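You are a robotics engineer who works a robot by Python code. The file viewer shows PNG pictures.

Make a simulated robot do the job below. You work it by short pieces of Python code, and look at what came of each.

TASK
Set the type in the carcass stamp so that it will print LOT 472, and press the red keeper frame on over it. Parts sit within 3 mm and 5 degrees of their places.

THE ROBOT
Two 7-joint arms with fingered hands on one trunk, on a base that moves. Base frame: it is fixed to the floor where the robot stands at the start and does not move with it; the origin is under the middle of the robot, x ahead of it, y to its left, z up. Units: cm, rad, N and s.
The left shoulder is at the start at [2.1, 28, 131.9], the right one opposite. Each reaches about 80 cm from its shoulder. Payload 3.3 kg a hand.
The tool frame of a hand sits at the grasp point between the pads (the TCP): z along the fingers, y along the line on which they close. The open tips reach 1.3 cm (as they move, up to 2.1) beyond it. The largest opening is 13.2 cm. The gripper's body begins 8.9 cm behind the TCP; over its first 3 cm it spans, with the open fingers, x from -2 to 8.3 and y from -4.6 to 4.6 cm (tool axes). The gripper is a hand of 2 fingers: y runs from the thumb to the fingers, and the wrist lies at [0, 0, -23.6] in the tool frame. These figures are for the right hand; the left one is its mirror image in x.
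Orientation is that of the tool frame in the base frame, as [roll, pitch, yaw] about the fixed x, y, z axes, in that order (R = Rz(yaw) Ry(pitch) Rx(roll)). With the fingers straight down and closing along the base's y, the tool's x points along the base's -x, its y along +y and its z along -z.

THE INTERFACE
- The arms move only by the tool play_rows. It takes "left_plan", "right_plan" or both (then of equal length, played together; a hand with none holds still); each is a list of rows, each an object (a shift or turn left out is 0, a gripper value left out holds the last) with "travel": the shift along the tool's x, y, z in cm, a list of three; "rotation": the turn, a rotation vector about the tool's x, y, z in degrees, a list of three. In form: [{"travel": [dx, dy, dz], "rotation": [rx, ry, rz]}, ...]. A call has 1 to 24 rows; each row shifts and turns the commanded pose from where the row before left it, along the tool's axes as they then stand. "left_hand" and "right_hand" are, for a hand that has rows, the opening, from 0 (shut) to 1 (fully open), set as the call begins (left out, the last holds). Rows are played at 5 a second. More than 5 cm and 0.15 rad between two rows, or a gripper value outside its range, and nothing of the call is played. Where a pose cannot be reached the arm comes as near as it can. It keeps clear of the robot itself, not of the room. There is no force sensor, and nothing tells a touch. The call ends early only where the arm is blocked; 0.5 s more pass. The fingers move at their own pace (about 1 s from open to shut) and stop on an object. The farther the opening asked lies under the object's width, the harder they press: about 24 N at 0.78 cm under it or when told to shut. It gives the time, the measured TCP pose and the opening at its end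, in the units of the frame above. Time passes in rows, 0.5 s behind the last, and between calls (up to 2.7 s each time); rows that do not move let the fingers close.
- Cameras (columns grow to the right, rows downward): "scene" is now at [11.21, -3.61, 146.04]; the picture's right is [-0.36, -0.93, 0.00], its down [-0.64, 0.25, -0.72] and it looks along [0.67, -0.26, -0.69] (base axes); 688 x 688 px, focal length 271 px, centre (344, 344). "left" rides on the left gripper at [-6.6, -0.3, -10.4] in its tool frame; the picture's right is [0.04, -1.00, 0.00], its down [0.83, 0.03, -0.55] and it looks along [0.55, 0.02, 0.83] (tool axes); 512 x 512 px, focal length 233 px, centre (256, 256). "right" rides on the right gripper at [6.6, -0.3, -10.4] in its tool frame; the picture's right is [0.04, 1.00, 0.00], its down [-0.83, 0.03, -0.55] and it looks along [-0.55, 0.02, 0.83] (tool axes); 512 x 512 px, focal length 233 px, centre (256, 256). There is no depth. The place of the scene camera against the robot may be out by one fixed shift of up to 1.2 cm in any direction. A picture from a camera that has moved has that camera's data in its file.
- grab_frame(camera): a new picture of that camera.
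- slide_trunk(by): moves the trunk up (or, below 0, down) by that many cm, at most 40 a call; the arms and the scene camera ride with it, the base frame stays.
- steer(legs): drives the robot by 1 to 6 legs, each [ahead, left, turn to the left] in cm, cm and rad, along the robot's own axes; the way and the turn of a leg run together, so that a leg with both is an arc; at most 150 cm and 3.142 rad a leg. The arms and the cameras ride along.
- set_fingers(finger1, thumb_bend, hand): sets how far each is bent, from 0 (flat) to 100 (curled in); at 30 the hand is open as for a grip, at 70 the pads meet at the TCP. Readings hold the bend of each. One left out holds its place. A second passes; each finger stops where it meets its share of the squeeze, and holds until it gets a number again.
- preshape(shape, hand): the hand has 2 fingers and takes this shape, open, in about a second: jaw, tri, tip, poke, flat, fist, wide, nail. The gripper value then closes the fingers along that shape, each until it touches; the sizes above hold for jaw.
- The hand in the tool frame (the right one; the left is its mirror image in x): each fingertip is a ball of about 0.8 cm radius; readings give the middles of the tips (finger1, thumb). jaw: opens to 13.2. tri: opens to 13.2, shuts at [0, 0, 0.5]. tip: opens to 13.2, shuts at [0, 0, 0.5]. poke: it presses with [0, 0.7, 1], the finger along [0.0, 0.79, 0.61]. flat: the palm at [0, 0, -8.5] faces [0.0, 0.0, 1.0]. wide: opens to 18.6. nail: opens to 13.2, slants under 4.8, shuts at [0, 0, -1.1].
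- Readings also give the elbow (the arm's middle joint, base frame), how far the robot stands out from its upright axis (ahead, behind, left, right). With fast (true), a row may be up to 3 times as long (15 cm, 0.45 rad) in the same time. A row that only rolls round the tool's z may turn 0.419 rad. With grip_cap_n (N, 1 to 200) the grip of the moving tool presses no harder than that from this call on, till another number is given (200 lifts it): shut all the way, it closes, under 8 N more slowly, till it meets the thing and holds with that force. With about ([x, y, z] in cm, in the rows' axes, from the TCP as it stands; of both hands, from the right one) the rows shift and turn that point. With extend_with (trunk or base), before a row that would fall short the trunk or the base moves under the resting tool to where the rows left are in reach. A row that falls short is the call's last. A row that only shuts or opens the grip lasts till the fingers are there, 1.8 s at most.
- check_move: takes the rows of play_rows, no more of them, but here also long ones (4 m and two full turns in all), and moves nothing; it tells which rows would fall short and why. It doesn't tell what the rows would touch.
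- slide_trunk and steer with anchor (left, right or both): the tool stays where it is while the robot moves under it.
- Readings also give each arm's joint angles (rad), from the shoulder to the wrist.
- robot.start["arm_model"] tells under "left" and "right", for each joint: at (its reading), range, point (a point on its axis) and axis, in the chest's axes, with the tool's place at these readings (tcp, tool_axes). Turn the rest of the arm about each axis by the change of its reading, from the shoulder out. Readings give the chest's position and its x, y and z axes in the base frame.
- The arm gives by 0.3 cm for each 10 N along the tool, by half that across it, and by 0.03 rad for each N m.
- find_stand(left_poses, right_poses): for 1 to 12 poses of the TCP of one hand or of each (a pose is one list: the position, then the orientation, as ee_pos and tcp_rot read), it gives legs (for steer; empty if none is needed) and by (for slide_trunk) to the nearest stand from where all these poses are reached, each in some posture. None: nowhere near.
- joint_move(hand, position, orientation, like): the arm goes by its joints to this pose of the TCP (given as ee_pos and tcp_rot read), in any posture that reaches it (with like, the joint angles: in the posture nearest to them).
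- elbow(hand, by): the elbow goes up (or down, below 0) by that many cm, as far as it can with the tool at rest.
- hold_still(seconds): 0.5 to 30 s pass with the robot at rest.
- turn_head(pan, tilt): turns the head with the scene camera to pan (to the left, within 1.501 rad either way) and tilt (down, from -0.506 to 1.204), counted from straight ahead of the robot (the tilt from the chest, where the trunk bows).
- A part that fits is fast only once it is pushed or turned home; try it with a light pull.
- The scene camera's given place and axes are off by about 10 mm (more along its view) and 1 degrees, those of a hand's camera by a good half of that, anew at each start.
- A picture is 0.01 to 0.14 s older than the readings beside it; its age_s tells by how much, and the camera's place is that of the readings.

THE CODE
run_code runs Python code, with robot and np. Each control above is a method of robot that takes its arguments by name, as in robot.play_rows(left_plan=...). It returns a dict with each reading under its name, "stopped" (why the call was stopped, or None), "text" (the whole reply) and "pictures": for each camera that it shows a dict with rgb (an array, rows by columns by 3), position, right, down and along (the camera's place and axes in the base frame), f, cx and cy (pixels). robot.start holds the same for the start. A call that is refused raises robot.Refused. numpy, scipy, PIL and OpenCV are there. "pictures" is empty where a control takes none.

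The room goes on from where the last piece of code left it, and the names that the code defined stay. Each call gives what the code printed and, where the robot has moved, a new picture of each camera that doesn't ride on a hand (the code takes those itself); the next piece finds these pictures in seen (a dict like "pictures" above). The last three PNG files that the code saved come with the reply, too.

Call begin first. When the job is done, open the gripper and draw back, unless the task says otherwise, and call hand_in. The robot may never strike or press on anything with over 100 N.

Request:
begin()

```text
The code runs in /workdir/runs/start0.
t: 0.0
left_ee_pos: [41.29, 51.54, 120.75]
left_tcp_rot: [-3.141, 0.0, 3.141]
left_finger_gap: 13.18
left_shape: jaw
left_bend: [30.0, 30.0]
left_fingertips: [[-0.04, 7.44, 0.49], [-0.01, -7.5, 0.46]]
left_joint angles: [2.257, 0.244, 2.023, 0.993, 1.464, 0.878, -1.126]
left_elbow: [24.24, 37.62, 148.29]
right_ee_pos: [33.51, -23.49, 118.04]
right_tcp_rot: [-3.142, 0.0, -3.141]
right_finger_gap: 13.18
right_shape: jaw
right_bend: [30.0, 30.0]
right_fingertips: [[-0.02, 7.37, 0.43], [-0.02, -7.46, 0.43]]
right_joint angles: [2.292, 0.578, -1.84, 2.028, -1.435, 0.588, 1.408]
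right_elbow: [22.16, -41.7, 148.09]
trunk travel left (down, up): [-60.0, 16.1]
robot x, y, heading: [-0.53, -0.07, 0.001]
stands out: [50.5, 28.0, 59.9, 48.0]
chest position: [0.54, 0.08, 131.8]
chest axes: [[1.0, 0.0, -0.0086], [0.0, 1.0, -0.0007], [0.0086, 0.0007, 1.0]]
head pan, tilt: [-0.372, 0.759]
at 0 s; pictures: scene
```

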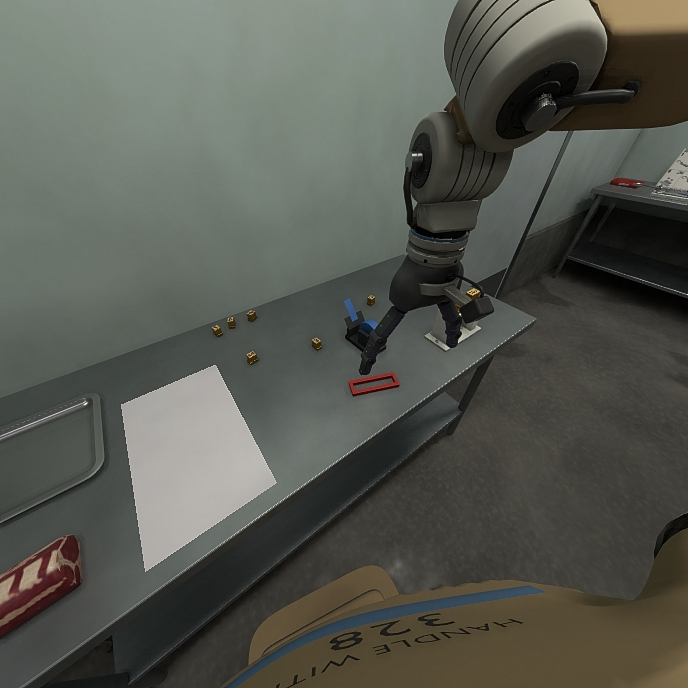

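```python
from PIL import Image
import json
print(robot.start.keys())
print(robot.start['arm_model'])
def save(p,name,scale=1,crop=None):
    im=Image.fromarray(np.asarray(p['rgb']).astype(np.uint8))
    if crop: im=im.crop(crop)
    if scale!=1: im=im.resize((int(im.width*scale),int(im.height*scale)),Image.LANCZOS)
    im.save(name)
r=robot.grab_frame(camera='right'); print(r['text']); 
pr=r['pictures']['right']; print({k:v for k,v in pr.items() if k!='rgb'})
save(pr,'r.png',2)
l=robot.grab_frame(camera='left'); save(l['pictures']['left'],'l.png',2)
ps=robot.start['pictures']['scene'];print({k:v for k,v in ps.items() if k!='rgb'})
save(ps,'s.png',3.5,(190,240,510,420))
```

```text
dict_keys(['stopped', 'text', 't', 'left_ee_pos', 'left_tcp_rot', 'left_finger_gap', 'left_shape', 'left_bend', 'left_fingertips', 'left_joint angles', 'left_elbow', 'right_ee_pos', 'right_tcp_rot', 'right_finger_gap', 'right_shape', 'right_bend', 'right_fingertips', 'right_joint angles', 'right_elbow', 'trunk travel left (down, up)', 'robot x, y, heading', 'stands out', 'chest position', 'chest axes', 'head pan, tilt', 'pictures', 'arm_model'])
{'left': {'at': [2.25619, 0.24365, 2.02301, 0.99327, 1.46485, 0.87808, -1.12626], 'range': [[-1.15192, 2.96706], [-0.40143, 2.56563], [-2.56563, 2.56563], [0.03491, 2.51327], [-1.46608, 1.46608], [-2.00713, 2.00713], [-3.00197, 3.00197]], 'point': [[1.52, 21.33, 0.11], [1.52, 27.93, 0.11], [8.06, 30.03, 5.51], [23.64, 37.42, 16.74], [35.18, 53.73, 17.74], [40.15, 51.39, 13.28], [40.22, 51.4, 7.78]], 'axis': [[0.0, -1.0, -0.0007], [-0.6358, -0.0005, 0.7718], [-0.749, -0.2408, -0.6172], [-0.6533, 0.4236, 0.6275], [-0.5673, 0.275, -0.7762], [0.4295, 0.903, 0.006], [-0.0121, -0.0009, 0.9999]], 'slides': [False, False, False, False, False, False, False], 'tcp':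 [40.44, 51.41, -10.36], 'tool_axes': [[-0.9999, -0.0006, -0.0121], [-0.0006, 1.0, 0.0009], [0.0121, 0.0009, -0.9999]]}, 'right': {'at': [2.29179, 0.5784, -1.83958, 2.02737, -1.43484, 0.588, 1.40883], 'range': [[-1.15192, 2.96706], [-0.40143, 2.56563], [-2.56563, 2.56563], [0.03491, 2.51327], [-1.46608, 1.46608], [-2.00713, 2.00713], [-3.00197, 3.00197]], 'point': [[1.52, -21.51, 0.08], [1.52, -28.11, 0.08], [6.99, -32.89, 4.92], [21.39, -41.76, 16.65], [28.36, -23.02, 16.1], [32.31, -23.65, 10.25], [32.38, -23.64, 4.75]], 'axis': [[0.0, -1.0, -0.0007], [0.6629, 0.0005, -0.7487], [0.6269, -0.5471, 0.5546], [-0.5304, 0.2218, 0.8182], [0.8143, -0.1352, 0.5645], [0.1618, 0.9868, 0.0031], [0.0121, 0.0011, -0.9999]], 'slides': [False, False, False, False, False, False, False], 'tcp': [32.6, -23.62, -13.38], 'tool_axes': [[-0.9999, 0.0006, -0.0121], [0.0006, 1.0, 0.0011], [0.0121, 0.0011, -0.9999]]}}
taken
{'position': array([ 26.92, -23.73, 128.38]), 'right': array([-4.070e-02,  9.992e-01, -8.000e-04]), 'down': array([0.8321, 0.0344, 0.5536]), 'along': array([ 0.5532,  0.0218, -0.8328]), 'f': 233.2, 'cx': 256.0, 'cy': 256.0, 'age_s': 0.053}
{'position': array([ 11.21,  -3.61, 146.04]), 'right': array([-0.3632, -0.9317,  0.002 ]), 'down': array([-0.6438,  0.2494, -0.7234]), 'along': array([ 0.6736, -0.264 , -0.6904]), 'f': 271.3, 'cx': 344.0, 'cy': 344.0, 'age_s': 0.038}
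at 0 s; pictures: r.png, l.png, s.png
```

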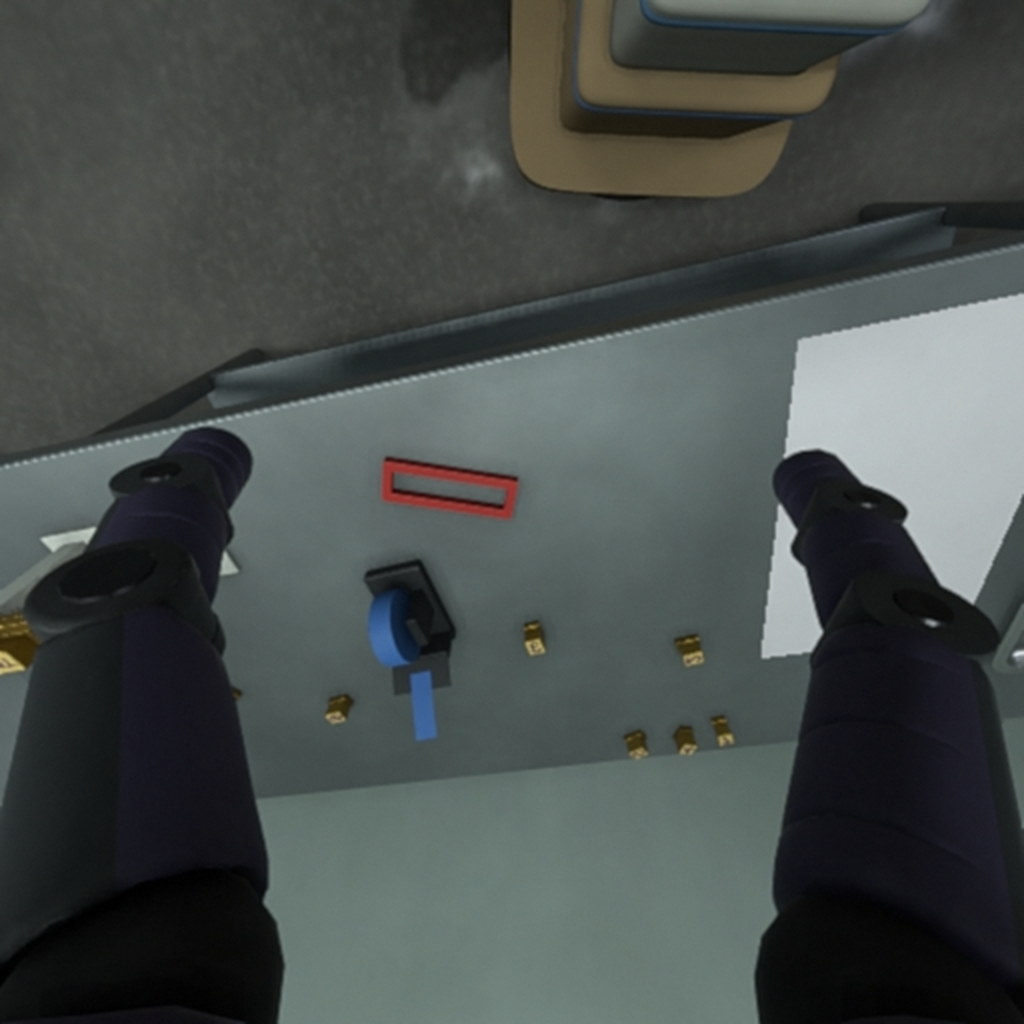

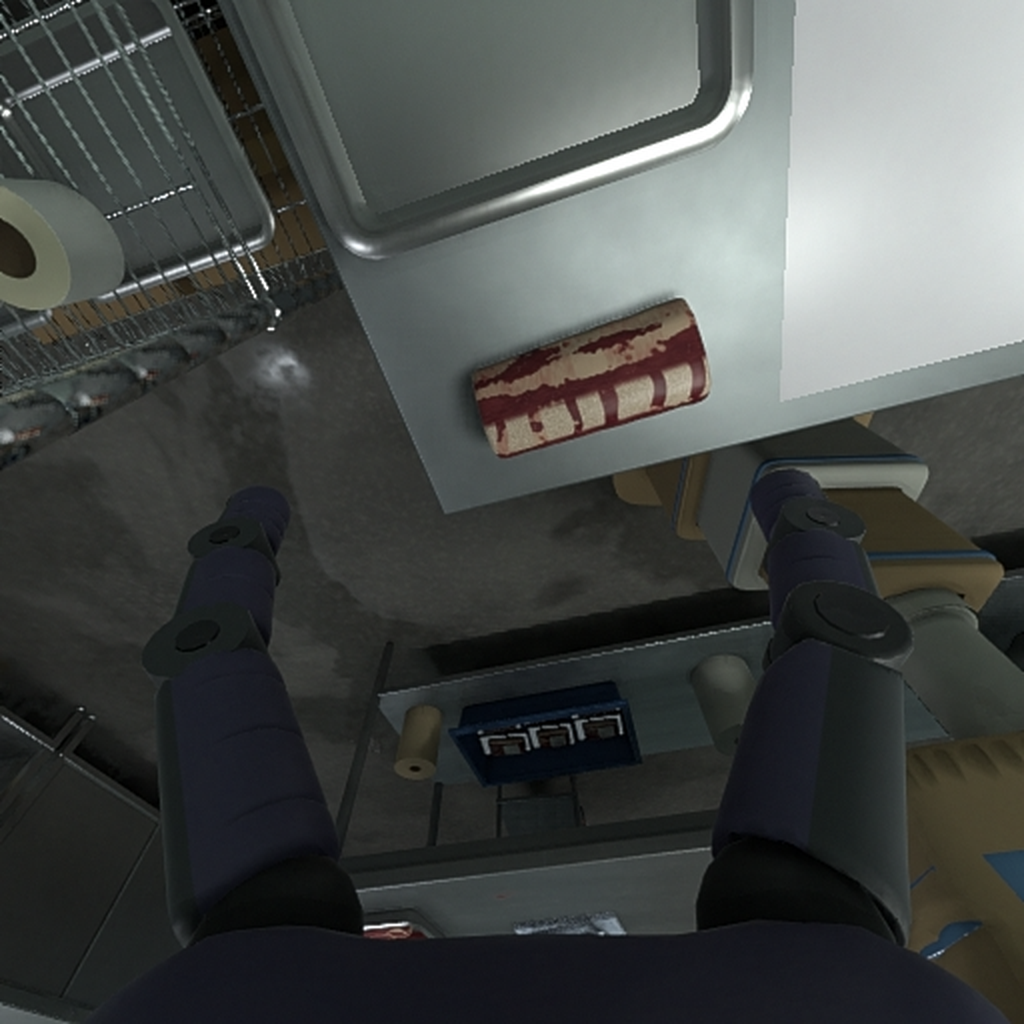

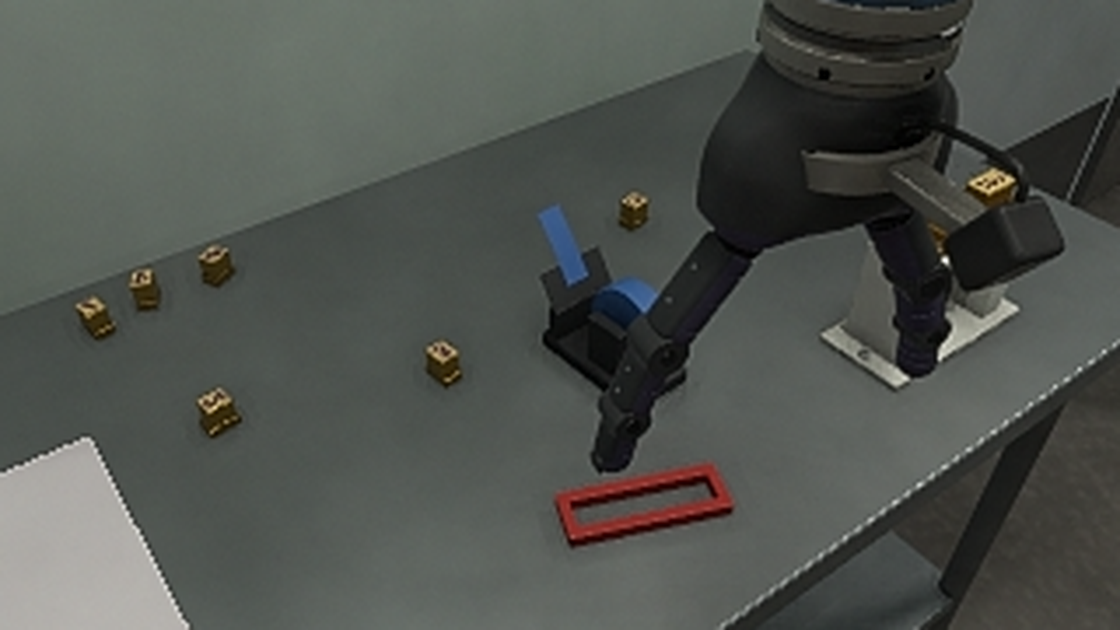

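```python
from scipy.spatial.transform import Rotation as Rot
np.set_printoptions(precision=3,suppress=True)
def ray(p,u,v):
    d=np.array(p['along'])+np.array(p['right'])*(u-p['cx'])/p['f']+np.array(p['down'])*(v-p['cy'])/p['f']
    return np.array(p['position'],float),d/np.linalg.norm(d)
def onz(p,u,v,z):
    o,d=ray(p,u,v); return o+d*(z-o[2])/d[2]
def tri(obs):
    A=np.zeros((3,3));b=np.zeros(3)
    rs=[ray(*o) for o in obs]
    for o,d in rs:
        M=np.eye(3)-np.outer(d,d);A+=M;b+=M@o
    X=np.linalg.solve(A,b)
    return X,[round(float(np.linalg.norm(np.cross(X-o,d))),2) for o,d in rs]
def proj(p,X):
    d=np.array(X)-p['position']; z=d@p['along']
    return np.array([p['cx']+p['f']*(d@p['right'])/z,p['cy']+p['f']*(d@p['down'])/z])
print(tri([(ps,374,384),(pr,225,244)]))
print(tri([(ps,317,343),(pr,267,319)]))
print(tri([(ps,252,357),(pr,345,325)]))
print(tri([(ps,371,300),(pr,169,354)]))
print(tri([(ps,217,366),(pr,381,329)]))
print(tri([(ps,276,483),(pr,399,169)]))
```

```text
(array([ 53.874, -29.678,  83.134]), [0.13, 0.13])
(array([ 74.099, -18.83 ,  86.081]), [0.58, 0.58])
(array([74.194,  1.515, 87.208]), [0.62, 0.62])
(array([ 91.168, -46.821,  85.368]), [1.06, 1.06])
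(array([75.171, 11.586, 86.839]), [1.04, 1.04])
(array([35.943,  1.918, 85.529]), [0.05, 0.05])
at 0 s; pictures: none, as the robot has not moved
```

```python
for n,(u,v) in dict(e1=(0,234),e2=(256,178),e3=(511,122),b1=(130,399),b2=(380,371),st1=(21,269),st2=(119,286),fr1=(193,231),fr2=(258,240),fr3=(256,258),fr4=(192,249)).items(): print(n,onz(pr,u,v,85))
for n,(u,v) in dict(c=(535,319),c2=(403,255),st1=(425,336),st2=(446,350),st3=(481,328),e=(300,470),e2=(50,680)).items(): print(n,onz(ps,u,v,85))
print(tri([(ps,473,292),(pr,5,329)]))
```

```text
e1 [ 52.403 -76.638  85.   ]
e2 [ 38.634 -23.291  85.   ]
e3 [28.071 17.498 85.   ]
b1 [122.45 -67.47  85.  ]
b2 [99.854 20.413 85.   ]
st1 [ 61.607 -76.968  85.   ]
st2 [ 65.914 -55.692  85.   ]
fr1 [ 50.022 -35.978  85.   ]
fr2 [ 51.617 -22.335  85.   ]
fr3 [ 56.275 -22.572  85.   ]
fr4 [ 54.474 -36.677  85.   ]
c [ 58.018 -96.094  85.   ]
c2 [119.873 -77.566  85.   ]
st1 [ 64.55  -53.789  85.   ]
st2 [ 56.434 -56.27   85.   ]
st3 [ 61.059 -74.321  85.   ]
e [36.983 -3.436 85.   ]
e2 [21.58  36.912 85.   ]
(array([ 55.126, -57.37 , 106.986]), [0.42, 0.42])
at 0 s; pictures: none, as the robot has not moved
```

```python
S={'last':robot.start}
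def upd(r):
    if 'right_ee_pos' in r: S['last']=r
    return r
def pose(h='right'):
    r=S['last']; return np.array(r[h+'_ee_pos'],float),Rot.from_euler('xyz',r[h+'_tcp_rot']).as_matrix()
def Rz(a): return Rot.from_euler('z',a,degrees=True).as_matrix()
DOWN=np.diag([-1.,1,-1])
def mkrows(p0,R0,p1,R1,step=3.0,astep=7.0,n=None):
    rv=Rot.from_matrix(R0.T@R1).as_rotvec()
    if n is None: n=max(1,int(np.ceil(np.linalg.norm(p1-p0)/step)),int(np.ceil(np.degrees(np.linalg.norm(rv))/astep)))
    rows=[];R=R0.copy()
    for i in range(n):
        rows.append({'travel':[float(x) for x in R.T@(p1-p0)/n],'rotation':[float(x) for x in np.degrees(rv)/n]})
        R=R@Rot.from_rotvec(rv/n).as_matrix()
    return rows
def brief(r,h='right'):
    print('t',r['t'],'stop',r['stopped'],h,r[h+'_ee_pos'],r[h+'_tcp_rot'],'gap',r[h+'_finger_gap'],'q',r[h+'_joint angles'])
def goto(p1,R1=None,h='right',step=3.0,astep=7.0,grip=None,quiet=False,**kw):
    p0,R0=pose(h)
    if R1 is None: R1=R0
    rows=mkrows(p0,R0,np.array(p1,float),R1,step,astep)
    for i in range(0,len(rows),24):
        a={h+'_plan':rows[i:i+24]}
        if grip is not None: a[h+'_hand']=grip
        r=upd(robot.play_rows(**a,**kw))
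        if r['stopped']: print('STOPPED',r['text']); break
    if not quiet: brief(r,h)
    return r
def chk(p1,R1,h='right'):
    p0,R0=pose(h)
    rows=mkrows(p0,R0,np.array(p1,float),R1,n=6)
    r=robot.check_move(**{h+'_plan':rows}); print(r['text']); return r
def grab(c='right'):
    return robot.grab_frame(camera=c)['pictures'][c]
chk([38,-50,125],DOWN)
r=goto([38,-50,125],DOWN); print(r['text'])
p1=grab(); save(p1,'r.png',2)
```

```text
right hand would fall short: row 5, 6 (row 5: joint 3, 5 at its end (1 is at the shoulder); short by 2.8 cm and 0.0 rad; another posture of the arm reaches the last pose; with extend_with the robot looks for a place from which the rows are in reach)
right fingertips at the last pose, as now bent (base frame): [[37.8, -42.7, 124.5], [37.8, -57.5, 124.5]]
t 2.1 stop None right [36.68, -43.08, 123.0] [-3.142, -0.002, -3.141] gap 13.18 q [2.663, 0.691, -2.56, 1.564, -1.468, 0.752, 0.503]
t: 2.1
left_ee_pos: [41.31, 51.39, 120.89]
left_tcp_rot: [-3.141, -0.002, 3.141]
left_finger_gap: 13.18
left_shape: jaw
left_bend: [30.0, 30.0]
left_fingertips: [[-0.04, 7.44, 0.49], [-0.01, -7.5, 0.46]]
left_joint angles: [2.258, 0.248, 2.03, 0.988, 1.466, 0.885, -1.121]
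left_elbow: [24.58, 37.72, 148.11]
right_ee_pos: [36.68, -43.08, 123.0]
right_tcp_rot: [-3.142, -0.002, -3.141]
right_finger_gap: 13.18
right_shape: jaw
right_bend: [30.0, 30.0]
right_fingertips: [[-0.02, 7.37, 0.43], [-0.02, -7.46, 0.43]]
right_joint angles: [2.663, 0.691, -2.56, 1.564, -1.468, 0.752, 0.503]
right_elbow: [14.88, -45.39, 151.43]
right hand out of reach, approached as far as the arm can: row 8 (row 8: joint 3, 5 at its end (1 is at the shoulder); short by 1.9 cm and 0.0 rad)
right joints allow a turn about the tool's z of: [2.443, -3.491]
trunk travel left (down, up): [-60.0, 16.1]
robot x, y, heading: [-0.53, -0.07, 0.001]
stands out: [50.5, 28.0, 59.8, 52.9]
chest position: [0.53, -0.03, 131.88]
chest axes: [[1.0, 0.0, -0.0086], [0.0, 1.0, -0.0002], [0.0086, 0.0002, 1.0]]
head pan, tilt: [-0.372, 0.759]
at 2 s; pictures: scene, r.png
```

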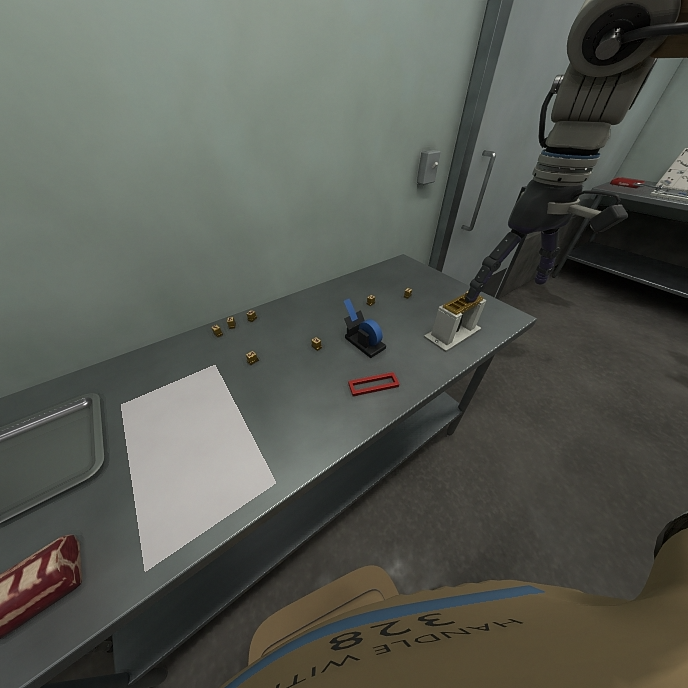

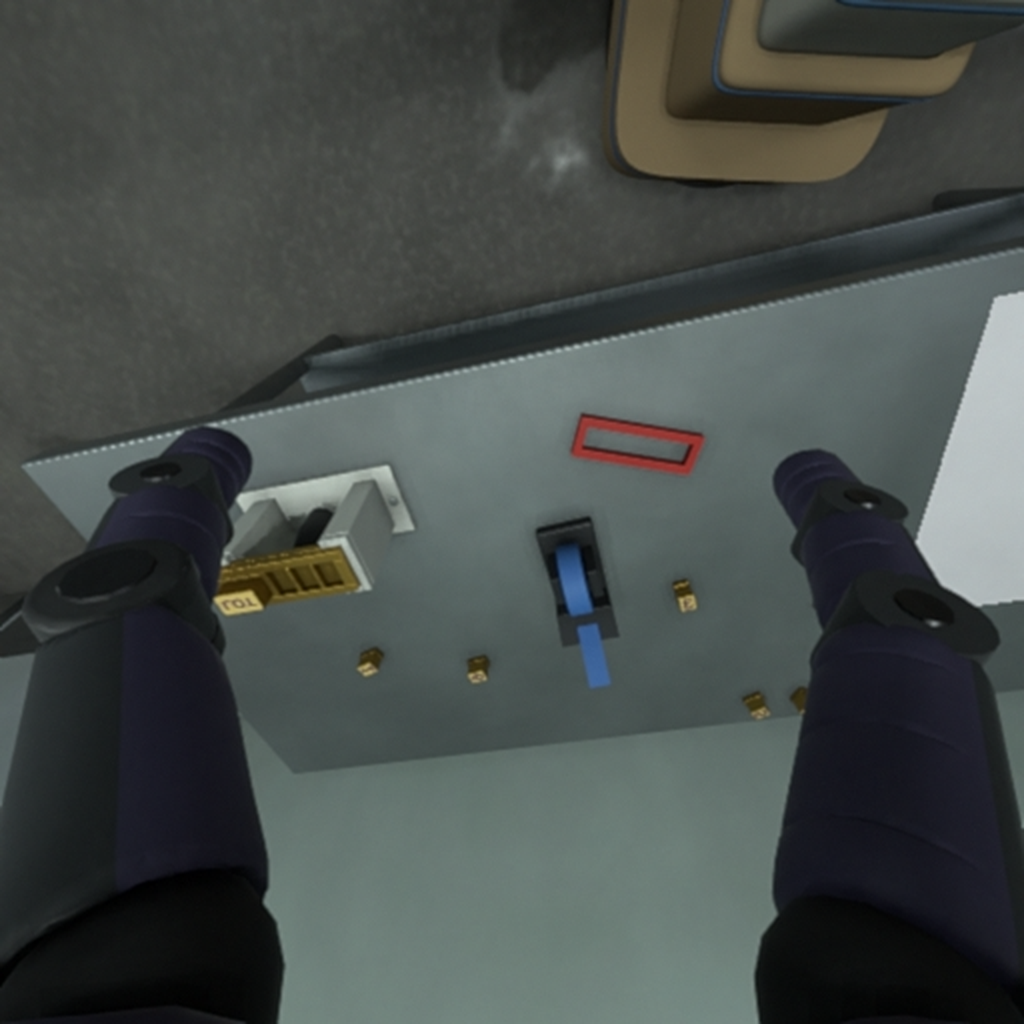

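```python
ps1=seen['scene']
save(p1,'a.png',8,(100,220,220,320))
save(ps1,'b.png',10,(400,275,500,360))
print(tri([(pr,193,231),(p1,291,208)]), tri([(pr,256,258),(p1,344.5,236.5)]))
print('t4',tri([(pr,267,323),(p1,343,302)]))
print('t5',tri([(pr,168,358),(p1,238,338)]))
print('t3',tri([(pr,319,376),(p1,379.5,356)]))
print('t6',tri([(ps1,408,291),(p1,184,334)]))
print('stamp corner',tri([(ps1,446,350),(p1,194,233)]))
print('table corner',tri([(ps1,536,319),(p1,11,233)]),tri([(ps1,403,255),(p1,147,386)]))
print('LOT',tri([(ps1,473,293),(p1,119,301)]))
```

```text
(array([ 48.519, -35.303,  87.481]), [0.17, 0.17]) (array([ 54.436, -22.645,  87.714]), [0.0, 0.0])
t4 (array([ 72.336, -19.184,  89.755]), [0.07, 0.07])
t5 (array([ 88.892, -46.328,  89.171]), [0.02, 0.02])
t3 (array([94.849, -2.075, 89.968]), [0.04, 0.04])
t6 (array([ 92.192, -63.728,  84.744]), [0.81, 0.81])
stamp corner (array([ 57.024, -57.11 ,  84.029]), [0.07, 0.07])
table corner (array([  63.197, -108.381,   77.289]), [0.59, 0.59]) (array([129.773, -84.24 ,  81.16 ]), [1.6, 1.6])
LOT (array([ 67.961, -72.18 ,  95.838]), [0.28, 0.28])
at 2 s; pictures: a.png, b.png
```

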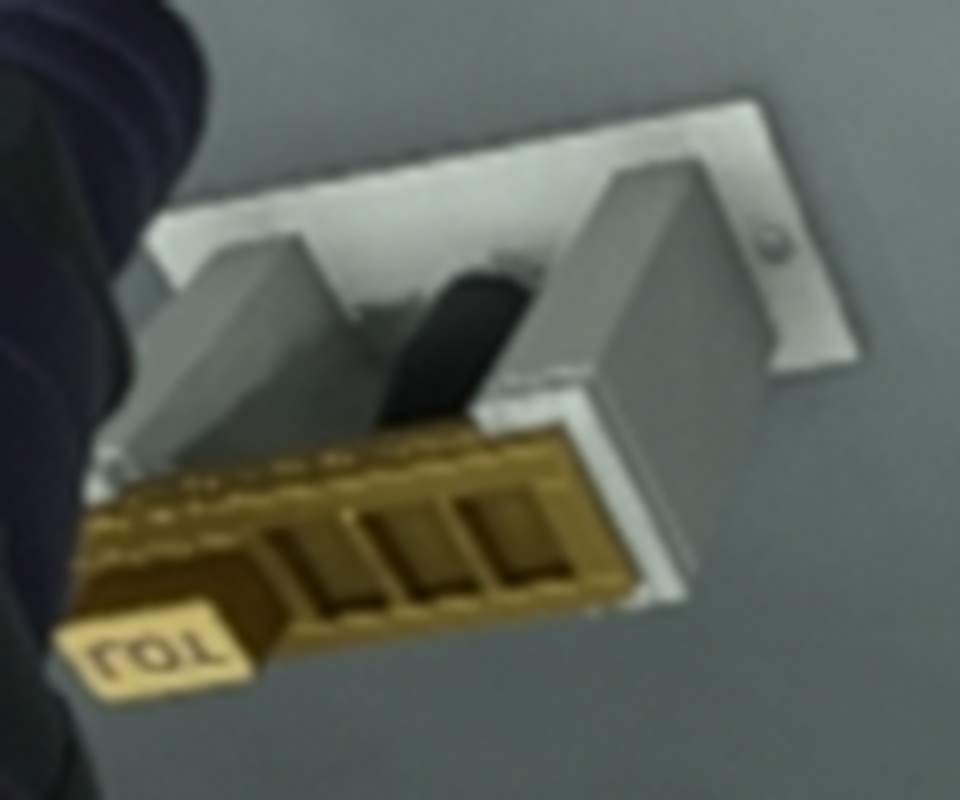

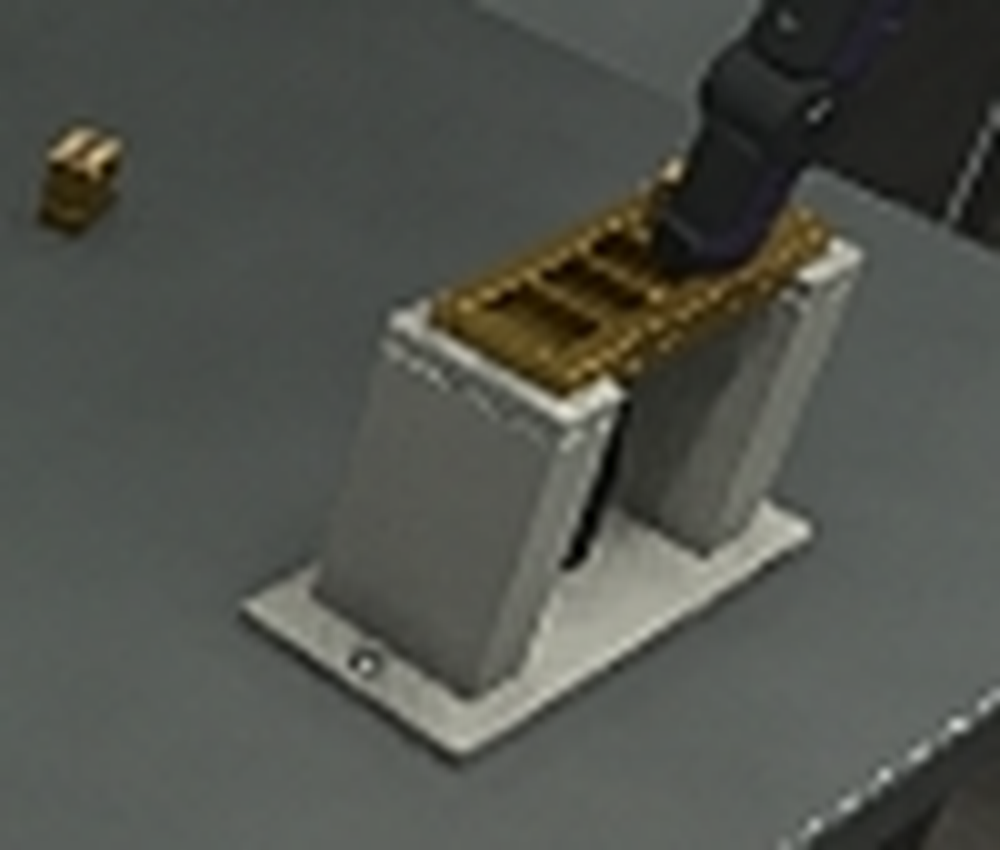

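```python
def eul(R): return [float(x) for x in Rot.from_matrix(R).as_euler('xyz')]
for n,(u,v) in dict(t0=(362,370),t1=(343,375),t2=(319,376),t3=(346,329),t4=(267,323),t5=(168,358)).items(): print(n,onz(pr,u,v,89.7))
print('t6',onz(p1,184,334,89.7))
for (u,v) in [(11,233),(256,178),(511,125),(147,386),(400,361)]: print(onz(p1,u,v,87))
for P in [[94.8,-2.1,89],[88.9,-46.3,89],[72.3,-19.2,89],[62,-62,103],[51,-29,88]]:
    r=robot.find_stand(right_poses=[P+eul(Rz(14.5)@DOWN)]); print(P,r['text'])
```

```text
t0 [91.656 10.155 89.7  ]
t1 [94.545  5.222 89.7  ]
t2 [95.396 -1.894 89.7  ]
t3 [73.699  0.786 89.7  ]
t4 [ 72.292 -19.205  89.7  ]
t5 [ 88.018 -46.02   89.7  ]
t6 [ 87.081 -61.9    89.7  ]
[ 57.069 -97.39   87.   ]
[ 42.651 -42.891  87.   ]
[31.742  1.113 87.   ]
[121.745 -80.98   87.   ]
[101.703   8.611  87.   ]
[94.8, -2.1, 89] legs: [[15.0, -7.5, 0.0], [0.0, 0.0, 1.571]]
by: -20.0
[88.9, -46.3, 89] legs: [[22.5, -30.0, 0.0], [0.0, 0.0, 1.047]]
by: -10.0
[72.3, -19.2, 89] legs: [[15.0, 0.0, 0.0], [0.0, 0.0, 0.524]]
by: -10.0
[62, -62, 103] legs: [[15.0, -15.0, 0.0], [0.0, 0.0, 0.262]]
by: 0.0
[51, -29, 88] legs: [[7.5, 0.0, 0.0]]
by: -10.0
at 2 s; pictures: scene
```

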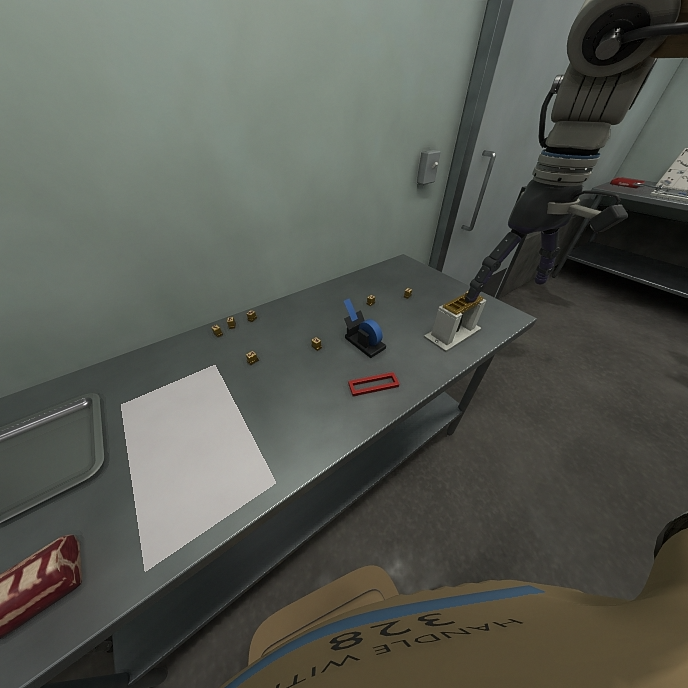

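```python
r=upd(robot.turn_head(pan=0.9,tilt=0.6)); save(r['pictures']['scene'] if r['pictures'] else grab('scene'),'a.png',1.3)
r=upd(robot.turn_head(pan=-1.3,tilt=0.7)); save(r['pictures']['scene'] if r['pictures'] else grab('scene'),'b.png',1.3)
r=upd(robot.turn_head(pan=0,tilt=1.1))
```

```text
at 8 s; pictures: scene, a.png, b.png
```

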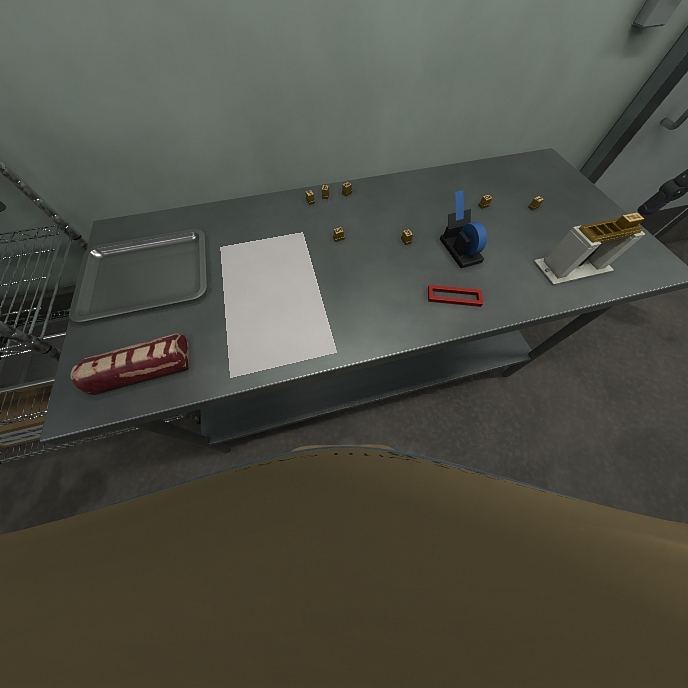

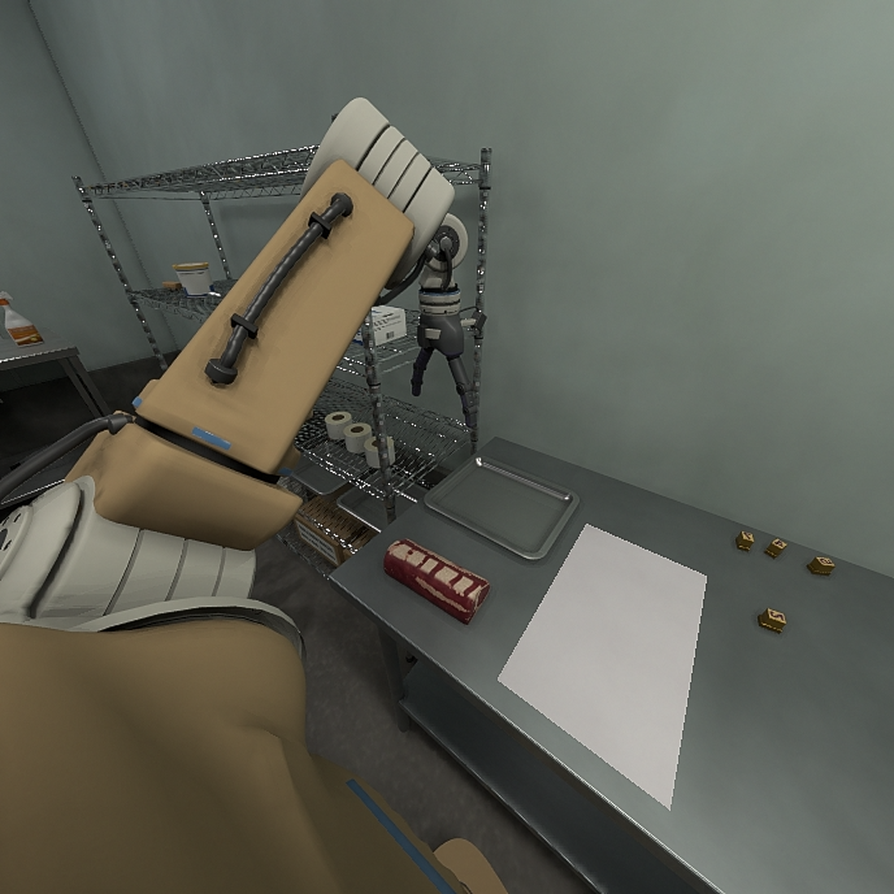

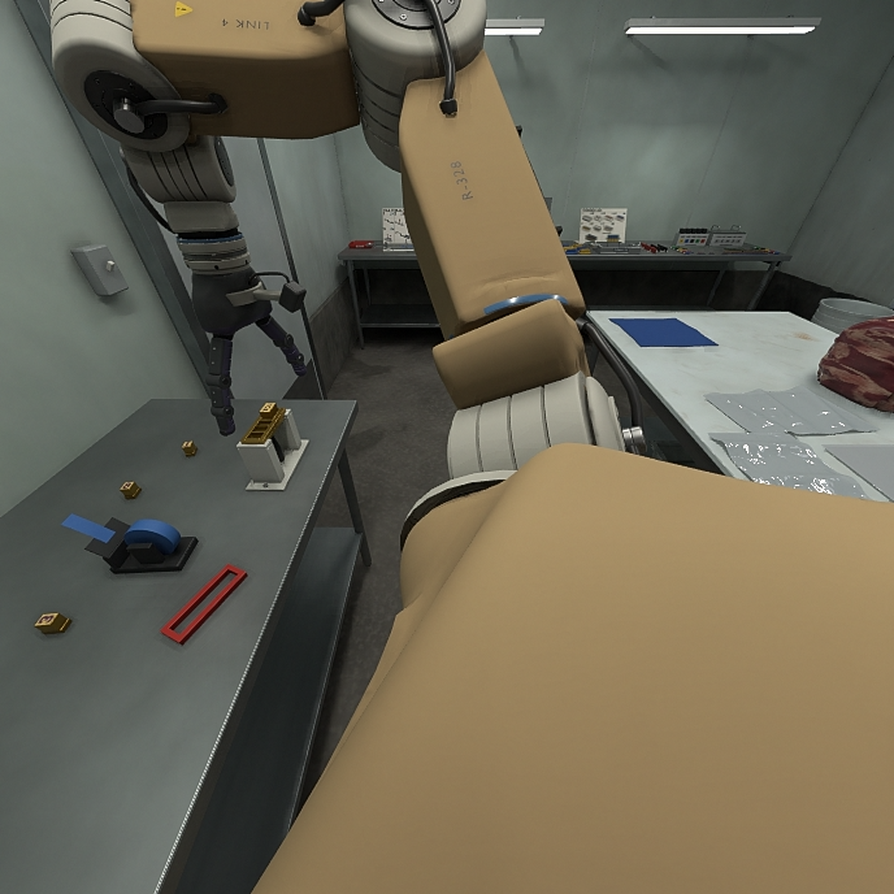

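```python
from scipy.optimize import least_squares
AM=robot.start['arm_model']
def fk_c(h,q,pts=False):
    m=AM[h];R=np.eye(3);t=np.zeros(3);P=[]
    for i in range(7):
        a=np.array(m['axis'][i]);a=a/np.linalg.norm(a);p=np.array(m['point'][i])
        P.append(R@p+t)
        Ri=Rot.from_rotvec(a*(q[i]-m['at'][i])).as_matrix()
        t=R@(p-Ri@p)+t;R=R@Ri
    pos=R@np.array(m['tcp'])+t;Rt=R@np.array(m['tool_axes']).T
    return (pos,Rt,np.array(P)) if pts else (pos,Rt)
def chest():
    r=S['last'];return np.array(r['chest position']),np.array(r['chest axes']).T
def fk(h,q,ch=None):
    c,C=ch or chest();p,R=fk_c(h,q);return c+C@p,C@R
print(fk('right',S['last']['right_joint angles']),pose())
def ik(h,p,R,q0=None,ch=None,n=12,seed=0,w=0.15):
    m=AM[h];lo,hi=np.array(m['range']).T;mid=(lo+hi)/2;half=(hi-lo)/2
    rng=np.random.default_rng(seed);out=[]
    ch=ch or chest()
    def f(q):
        pp,RR=fk(h,q,ch)
        return np.r_[pp-p,30*Rot.from_matrix(R.T@RR).as_rotvec(),w*((q-mid)/half)**4]
    starts=[np.clip(q0,lo+1e-3,hi-1e-3)] if q0 is not None else [rng.uniform(lo,hi) for _ in range(n)]
    for s in starts:
        o=least_squares(f,s,bounds=(lo,hi),max_nfev=80)
        e=np.linalg.norm(o.fun[:6]);mg=np.min(np.minimum(o.x-lo,hi-o.x))
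        if not any(np.abs(o.x-x[2]).max()<0.3 for x in out): out.append((round(e,2),round(mg,2),o.x))
    out.sort(key=lambda x:(x[0]>0.3,-x[1] if x[0]<=0.3 else x[0]))
    return out
TH=14.4
TR=Rz(TH)
def T(u,v,z): return TR@np.array([u,v,z],float)
def toT(p): return TR.T@np.array(p,float)
def base():
    x,y,a=S['last']['robot x, y, heading'];return np.array([x,y,0]),a
def drive(u,v,head_deg,**kw):
    b,a=base();d=Rz(-np.degrees(a))@(T(u,v,0)-b);da=np.radians(head_deg+TH)-a
    legs=[]
    if np.hypot(d[0],d[1])>0.3: legs.append([float(d[0]),float(d[1]),0])
    if abs(da)>0.005: legs.append([0,0,float(da)])
    r=upd(robot.steer(legs=legs,**kw));b,a=base();print('stop',r['stopped'],'base',toT(b),np.degrees(a)-TH)
    return r
r=drive(0,-5,0);print(r['text'])
```

```text
(array([ 36.324, -43.211, 123.298]), array([[-1.   , -0.002,  0.009],
       [-0.002,  1.   ,  0.001],
       [-0.009,  0.001, -1.   ]])) (array([ 36.67, -43.07, 122.98]), array([[-1.   , -0.001,  0.005],
       [-0.001,  1.   ,  0.001],
       [-0.005,  0.001, -1.   ]]))
stop None base [ 0.689 -4.998  0.   ] -0.07605512172941964
t: 10.4
left_ee_pos: [29.11, 55.23, 120.8]
left_tcp_rot: [-3.141, -0.001, -2.891]
left_finger_gap: 13.18
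left_shape: jaw
left_bend: [30.0, 30.0]
left_fingertips: [[-0.04, 7.44, 0.49], [-0.01, -7.5, 0.46]]
left_joint angles: [2.257, 0.248, 2.03, 0.986, 1.466, 0.885, -1.121]
left_elbow: [16.11, 37.49, 148.42]
right_ee_pos: [48.08, -37.58, 122.89]
right_tcp_rot: [-3.14, 0.006, -2.892]
right_finger_gap: 13.18
right_shape: jaw
right_bend: [30.0, 30.0]
right_fingertips: [[-0.02, 7.37, 0.43], [-0.02, -7.46, 0.43]]
right_joint angles: [2.667, 0.698, -2.557, 1.573, -1.464, 0.744, 0.511]
right_elbow: [27.57, -45.18, 151.68]
trunk travel left (down, up): [-60.0, 16.1]
robot x, y, heading: [1.91, -4.67, 0.25]
stands out: [50.5, 28.7, 59.8, 53.2]
chest position: [2.43, -4.75, 131.74]
chest axes: [[0.9691, 0.2466, -0.0086], [-0.2466, 0.9691, 0.0003], [0.0084, 0.0018, 1.0]]
head pan, tilt: [-0.002, 1.1]
at 10 s; pictures: scene
```

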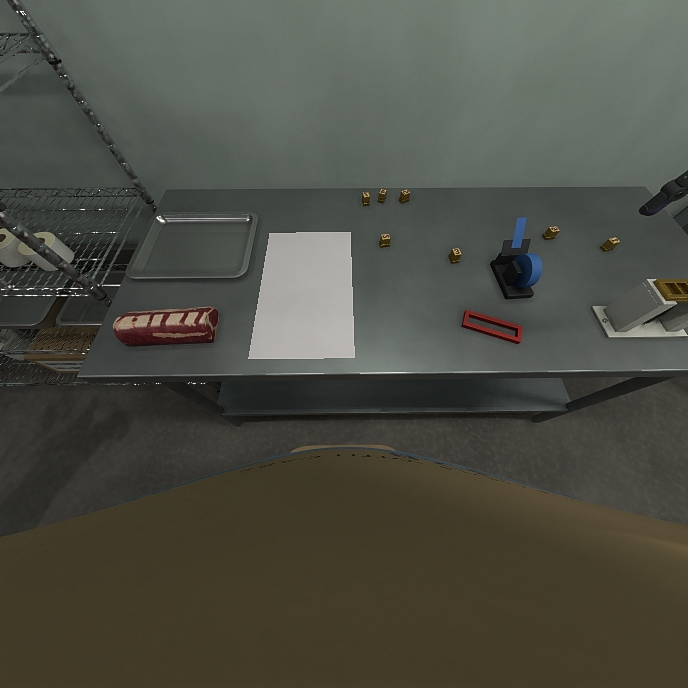

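```python
ps2=seen['scene']
X,e=tri([(ps2,567,410),(p1,152,193)]);print(toT(X),e)
for z in [10,20,30]: print(z,toT(onz(ps2,344,414,z)),toT(onz(ps2,344,446,z)),toT(onz(p1,370,91,z)))
print(toT(onz(ps2,344,374,87)),toT(onz(ps2,344,187,87)))
def Ry(a): return Rot.from_euler('y',a,degrees=True).as_matrix()
def Rx(a): return Rot.from_euler('x',a,degrees=True).as_matrix()
def OR(yaw=0,tilt=0,az=0):
    # table frame: hand down, turned by yaw about vertical; then leaned so the fingers point toward azimuth az by tilt
    return TR@Rz(az)@Ry(-tilt)@Rz(-az)@Rz(yaw)@DOWN
def chT(u,v,hd,z=131.8):
    R=TR@Rz(hd);return T(u,v,z)+R@np.array([0.5,0,0]),R
import time;t=time.time()
for P,R in [((75,-22,108),OR(0,30)),((80,-22,105),OR(0,45)),((65,-30,100),OR(0,0)),((70,-22,100),OR(0,20))]:
    print(P,ik('right',T(*P),R,ch=chT(8,5,0),n=6)[:2])
print(time.time()-t)
```

```text
[  41.77  -108.623   17.726] [3.28, 3.28]
10 [38.765 -5.318 10.   ] [24.131 -5.249 10.   ] [24.945 -0.598 10.   ]
20 [36.582 -5.311 20.   ] [23.049 -5.247 20.   ] [24.42  -4.559 20.   ]
30 [34.398 -5.304 30.   ] [21.966 -5.246 30.   ] [23.896 -8.52  30.   ]
[30.629 -5.305 87.   ] [95.383 -5.609 87.   ]
(75, -22, 108) [(np.float64(0.0), np.float64(0.54), array([ 1.259,  0.143, -0.239,  0.604, -0.818, -1.205, -0.703])), (np.float64(0.0), np.float64(0.4), array([ 1.692,  0.098, -2.072,  0.433, -0.963,  0.273,  0.524]))]
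(80, -22, 105) [(np.float64(0.0), np.float64(0.56), array([ 1.209,  0.213, -0.681,  0.595, -0.582, -0.728, -0.573])), (np.float64(0.01), np.float64(0.38), array([ 1.022, -0.02 , -0.016,  0.743,  0.029, -0.984, -1.576]))]
(65, -30, 100) [(np.float64(0.0), np.float64(0.35), array([ 1.233,  0.131,  0.051,  0.382, -0.12 , -1.622, -1.592])), (np.float64(2.41), np.float64(0.0), array([ 1.635,  0.14 , -2.566,  0.431, -1.011,  0.873,  0.552]))]
(70, -22, 100) [(np.float64(0.0), np.float64(0.47), array([ 1.202,  0.164, -0.332,  0.52 , -0.998, -1.145, -0.513])), (np.float64(0.0), np.float64(0.43), array([ 1.578,  0.117, -2.024,  0.47 , -1.033,  0.253,  0.501]))]
4.34238600730896
at 10 s; pictures: none, as the robot has not moved
```

```python
print(toT(pose('left')[0]))
r=upd(robot.joint_move(hand='left',position=[float(x) for x in T(33,20,118)],orientation=eul(OR(0,15))));brief(r,'left')
r=drive(8,-2,0)
sol=ik('right',T(68,-26,108),OR(0,25),q0=np.array([1.2,0.16,-0.3,0.55,-0.9,-1.15,-0.6]));print(sol)
```

```text
[ 41.931  46.255 120.8  ]
Traceback (most recent call last):
  File "code10", line 2, in <module>
    r=upd(robot.joint_move(hand='left',position=[float(x) for x in T(33,20,118)],orientation=eul(OR(0,15))));brief(r,'left')
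          ~~~~~~~~~~~~~~~~^^^^^^^^^^^^^^^^^^^^^^^^^^^^^^^^^^^^^^^^^^^^^^^^^^^^^^^^^^^^^^^^^^^^^^^^^^^^^^^^^
Refused: it found no way there; nothing moved
at 10 s; pictures: scene
```

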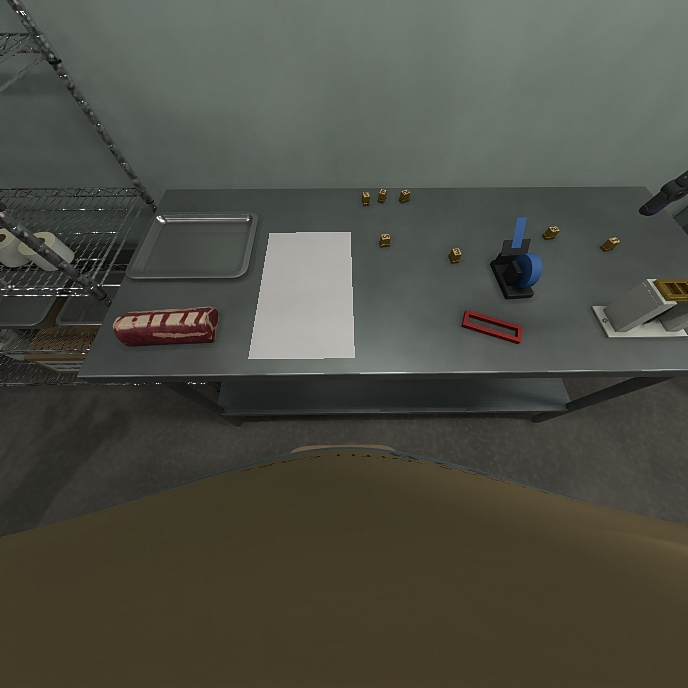

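```python
chk(T(36,22,118),OR(0,0),'left')
chk(T(40,22,116),OR(0,15),'left')
print(ik('left',T(36,22,118),OR(0,0),n=8))
print(ik('left',T(36,22,118),OR(180,0),n=8))
```

```text
left hand would fall short: row 6 (row 6: the arm would meet the robot's body; short by 4.2 cm and 0.0 rad; another posture of the arm reaches the last pose; with extend_with the robot looks for a place from which the rows are in reach)
left fingertips at the last pose, as now bent (base frame): [[27.4, 37.4, 117.6], [31.1, 22.9, 117.6]]
left hand would fall short: row 5, 6 (row 5: the arm would meet the robot's body; short by 1.1 cm and 0.017 rad; another posture of the arm reaches the last pose; with extend_with the robot looks for a place from which the rows are in reach)
left fingertips at the last pose, as now bent (base frame): [[31.4, 38.4, 115.7], [35.1, 24.0, 115.7]]
[(np.float64(0.0), np.float64(0.25), array([ 2.479,  0.566, -2.214,  1.949, -1.215,  0.648, -1.885])), (np.float64(0.0), np.float64(0.0), array([-0.681,  2.566,  0.959,  1.946, -1.245,  0.64 , -1.891])), (np.float64(0.89), np.float64(0.0), array([ 2.66 , -0.401,  2.566,  1.962,  0.859,  0.742, -1.316])), (np.float64(13.45), np.float64(0.0), array([ 2.025,  0.313, -2.566,  0.787,  1.466,  2.007,  0.043])), (np.float64(14.02), np.float64(0.0), array([ 1.951, -0.383,  2.566,  0.684, -1.466,  2.007, -3.002])), (np.float64(19.49), np.float64(0.0), array([-0.829,  2.566,  0.51 ,  1.094, -1.466,  1.141,  3.002])), (np.float64(31.0), np.float64(0.0), array([ 1.747, -0.019,  0.005,  2.513, -0.001,  2.007,  1.592]))]
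[(np.float64(0.0), np.float64(0.25), array([ 2.477,  0.566, -2.212,  1.949, -1.217,  0.647,  1.256])), (np.float64(13.79), np.float64(0.0), array([ 2.007, -0.351,  2.566,  0.764, -1.466,  2.007,  0.008])), (np.float64(13.92), np.float64(0.0), array([ 1.949,  0.357, -2.566,  0.678,  1.466,  2.007,  3.002])), (np.float64(14.88), np.float64(0.0), array([-0.957,  2.566,  0.416,  0.964,  1.466,  2.007,  2.991])), (np.float64(24.6), np.float64(0.0), array([ 1.548, -0.401,  2.46 ,  2.513, -1.466, -2.007, -2.484])), (np.float64(29.48), np.float64(0.0), array([ 2.086, -0.401, -1.929,  2.513, -1.466, -0.04 , -3.002])), (np.float64(31.0), np.float64(0.0), array([ 1.747, -0.019,  0.005,  2.513, -0.001,  2.007, -1.55 ]))]
at 10 s; pictures: scene
```

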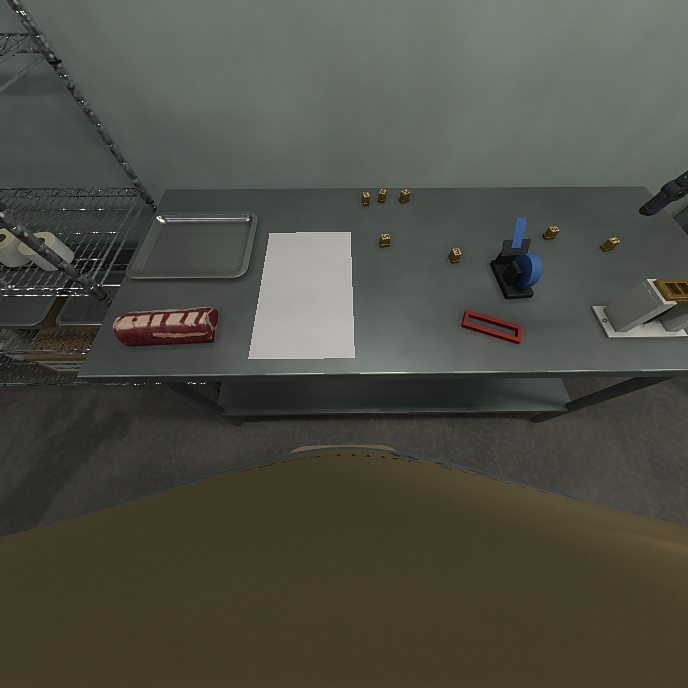

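```python
def jm(h,p,R,like=None,quiet=False):
    kw={} if like is None else {'like':[float(x) for x in like]}
    try:
        r=upd(robot.joint_move(hand=h,position=[float(x) for x in p],orientation=eul(R),**kw))
        if not quiet: brief(r,h)
        return r
    except robot.Refused as e:
        print('refused',e);return None
P=T(55,28,118);R=OR(180,50)
sol=ik('left',P,R,n=8);print(sol[:3])
r=jm('left',P,R,sol[0][2])
if r is None:
    R=OR(0,50);sol=ik('left',P,R,n=8);print(sol[:3]);r=jm('left',P,R,sol[0][2])
```

```text
[(np.float64(0.0), np.float64(0.39), array([ 1.968,  0.962, -1.8  ,  1.97 , -1.073, -0.485,  0.918])), (np.float64(0.0), np.float64(0.24), array([-0.804,  2.321,  0.77 ,  1.998, -0.759, -0.399,  1.039])), (np.float64(0.0), np.float64(0.18), array([ 0.665,  0.078,  0.049,  2.018,  0.348, -1.824, -1.938]))]
refused it found no way there; nothing moved
[(np.float64(0.0), np.float64(0.41), array([ 1.988,  0.959, -1.829,  1.972, -1.059, -0.48 , -2.219])), (np.float64(0.0), np.float64(0.24), array([-0.797,  2.326,  0.757,  1.998, -0.75 , -0.397, -2.1  ])), (np.float64(0.0), np.float64(0.06), array([ 2.39 , -0.338,  2.466,  2.   ,  0.717, -0.389, -1.507]))]
refused it found no way there; nothing moved
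at 10 s; pictures: scene
```

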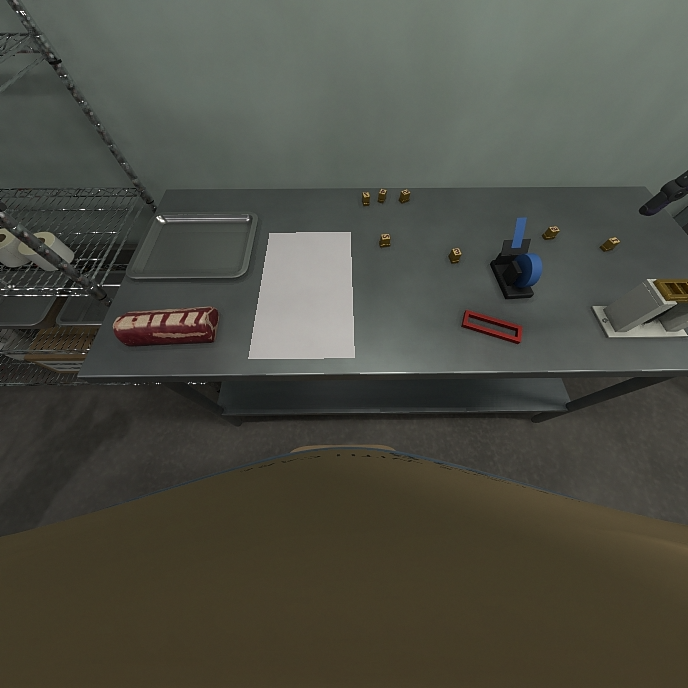

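```python
r=chk(T(58,28,120),OR(0,50),'left')
r=chk(T(52,30,120),OR(0,35),'left')
r=chk(T(50,28,120),OR(0,10),'left')
```

```text
every row is in reach
left fingertips at the last pose, as now bent (base frame): [[47.6, 48.7, 119.8], [51.3, 34.3, 119.8]]
every row is in reach
left fingertips at the last pose, as now bent (base frame): [[41.2, 49.1, 119.8], [44.9, 34.7, 119.8]]
every row is in reach
left fingertips at the last pose, as now bent (base frame): [[39.6, 46.7, 119.7], [43.3, 32.2, 119.7]]
at 10 s; pictures: scene
```

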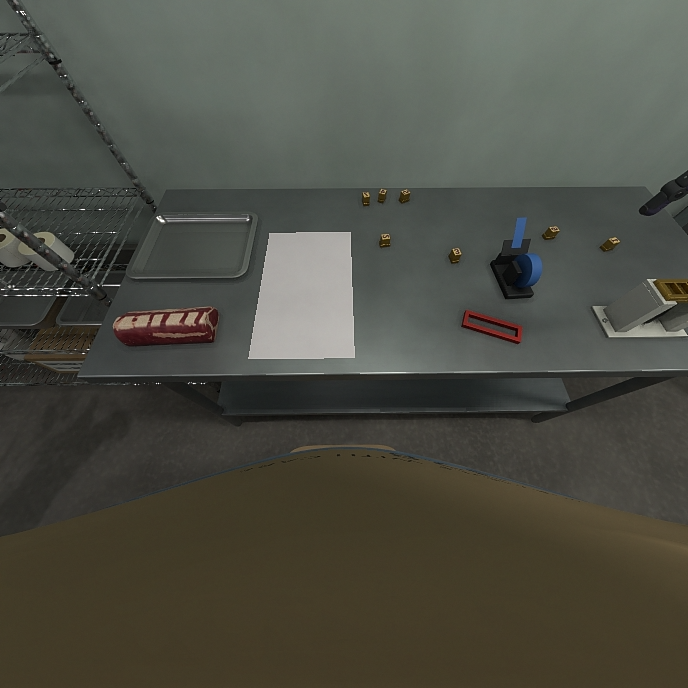

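```python
r=goto(T(66,28,122),OR(0,50),'left');print(r['left_elbow'])
P,R=pose('left')
sol=ik('left',P,R,n=10);print(sol[:4])
```

```text
t 13.7 stop None left [57.04, 43.43, 122.07] [-3.139, 0.874, -2.888] gap 13.18 q [2.194, -0.311, 2.288, 1.395, 0.749, -0.119, -1.124]
[22.17, 22.01, 146.85]
[(np.float64(0.0), np.float64(0.52), array([ 1.994,  0.67 , -1.899,  1.343, -0.894, -0.214, -2.478])), (np.float64(0.01), np.float64(0.18), array([ 1.205, -0.106,  0.133,  1.216,  1.284, -1.422,  0.202])), (np.float64(0.0), np.float64(0.08), array([ 2.153, -0.319,  2.231,  1.368,  0.783, -0.14 , -1.085])), (np.float64(0.0), np.float64(0.03), array([-0.998,  2.535,  0.931,  1.38 , -0.73 , -0.11 , -2.326]))]
at 14 s; pictures: scene
```

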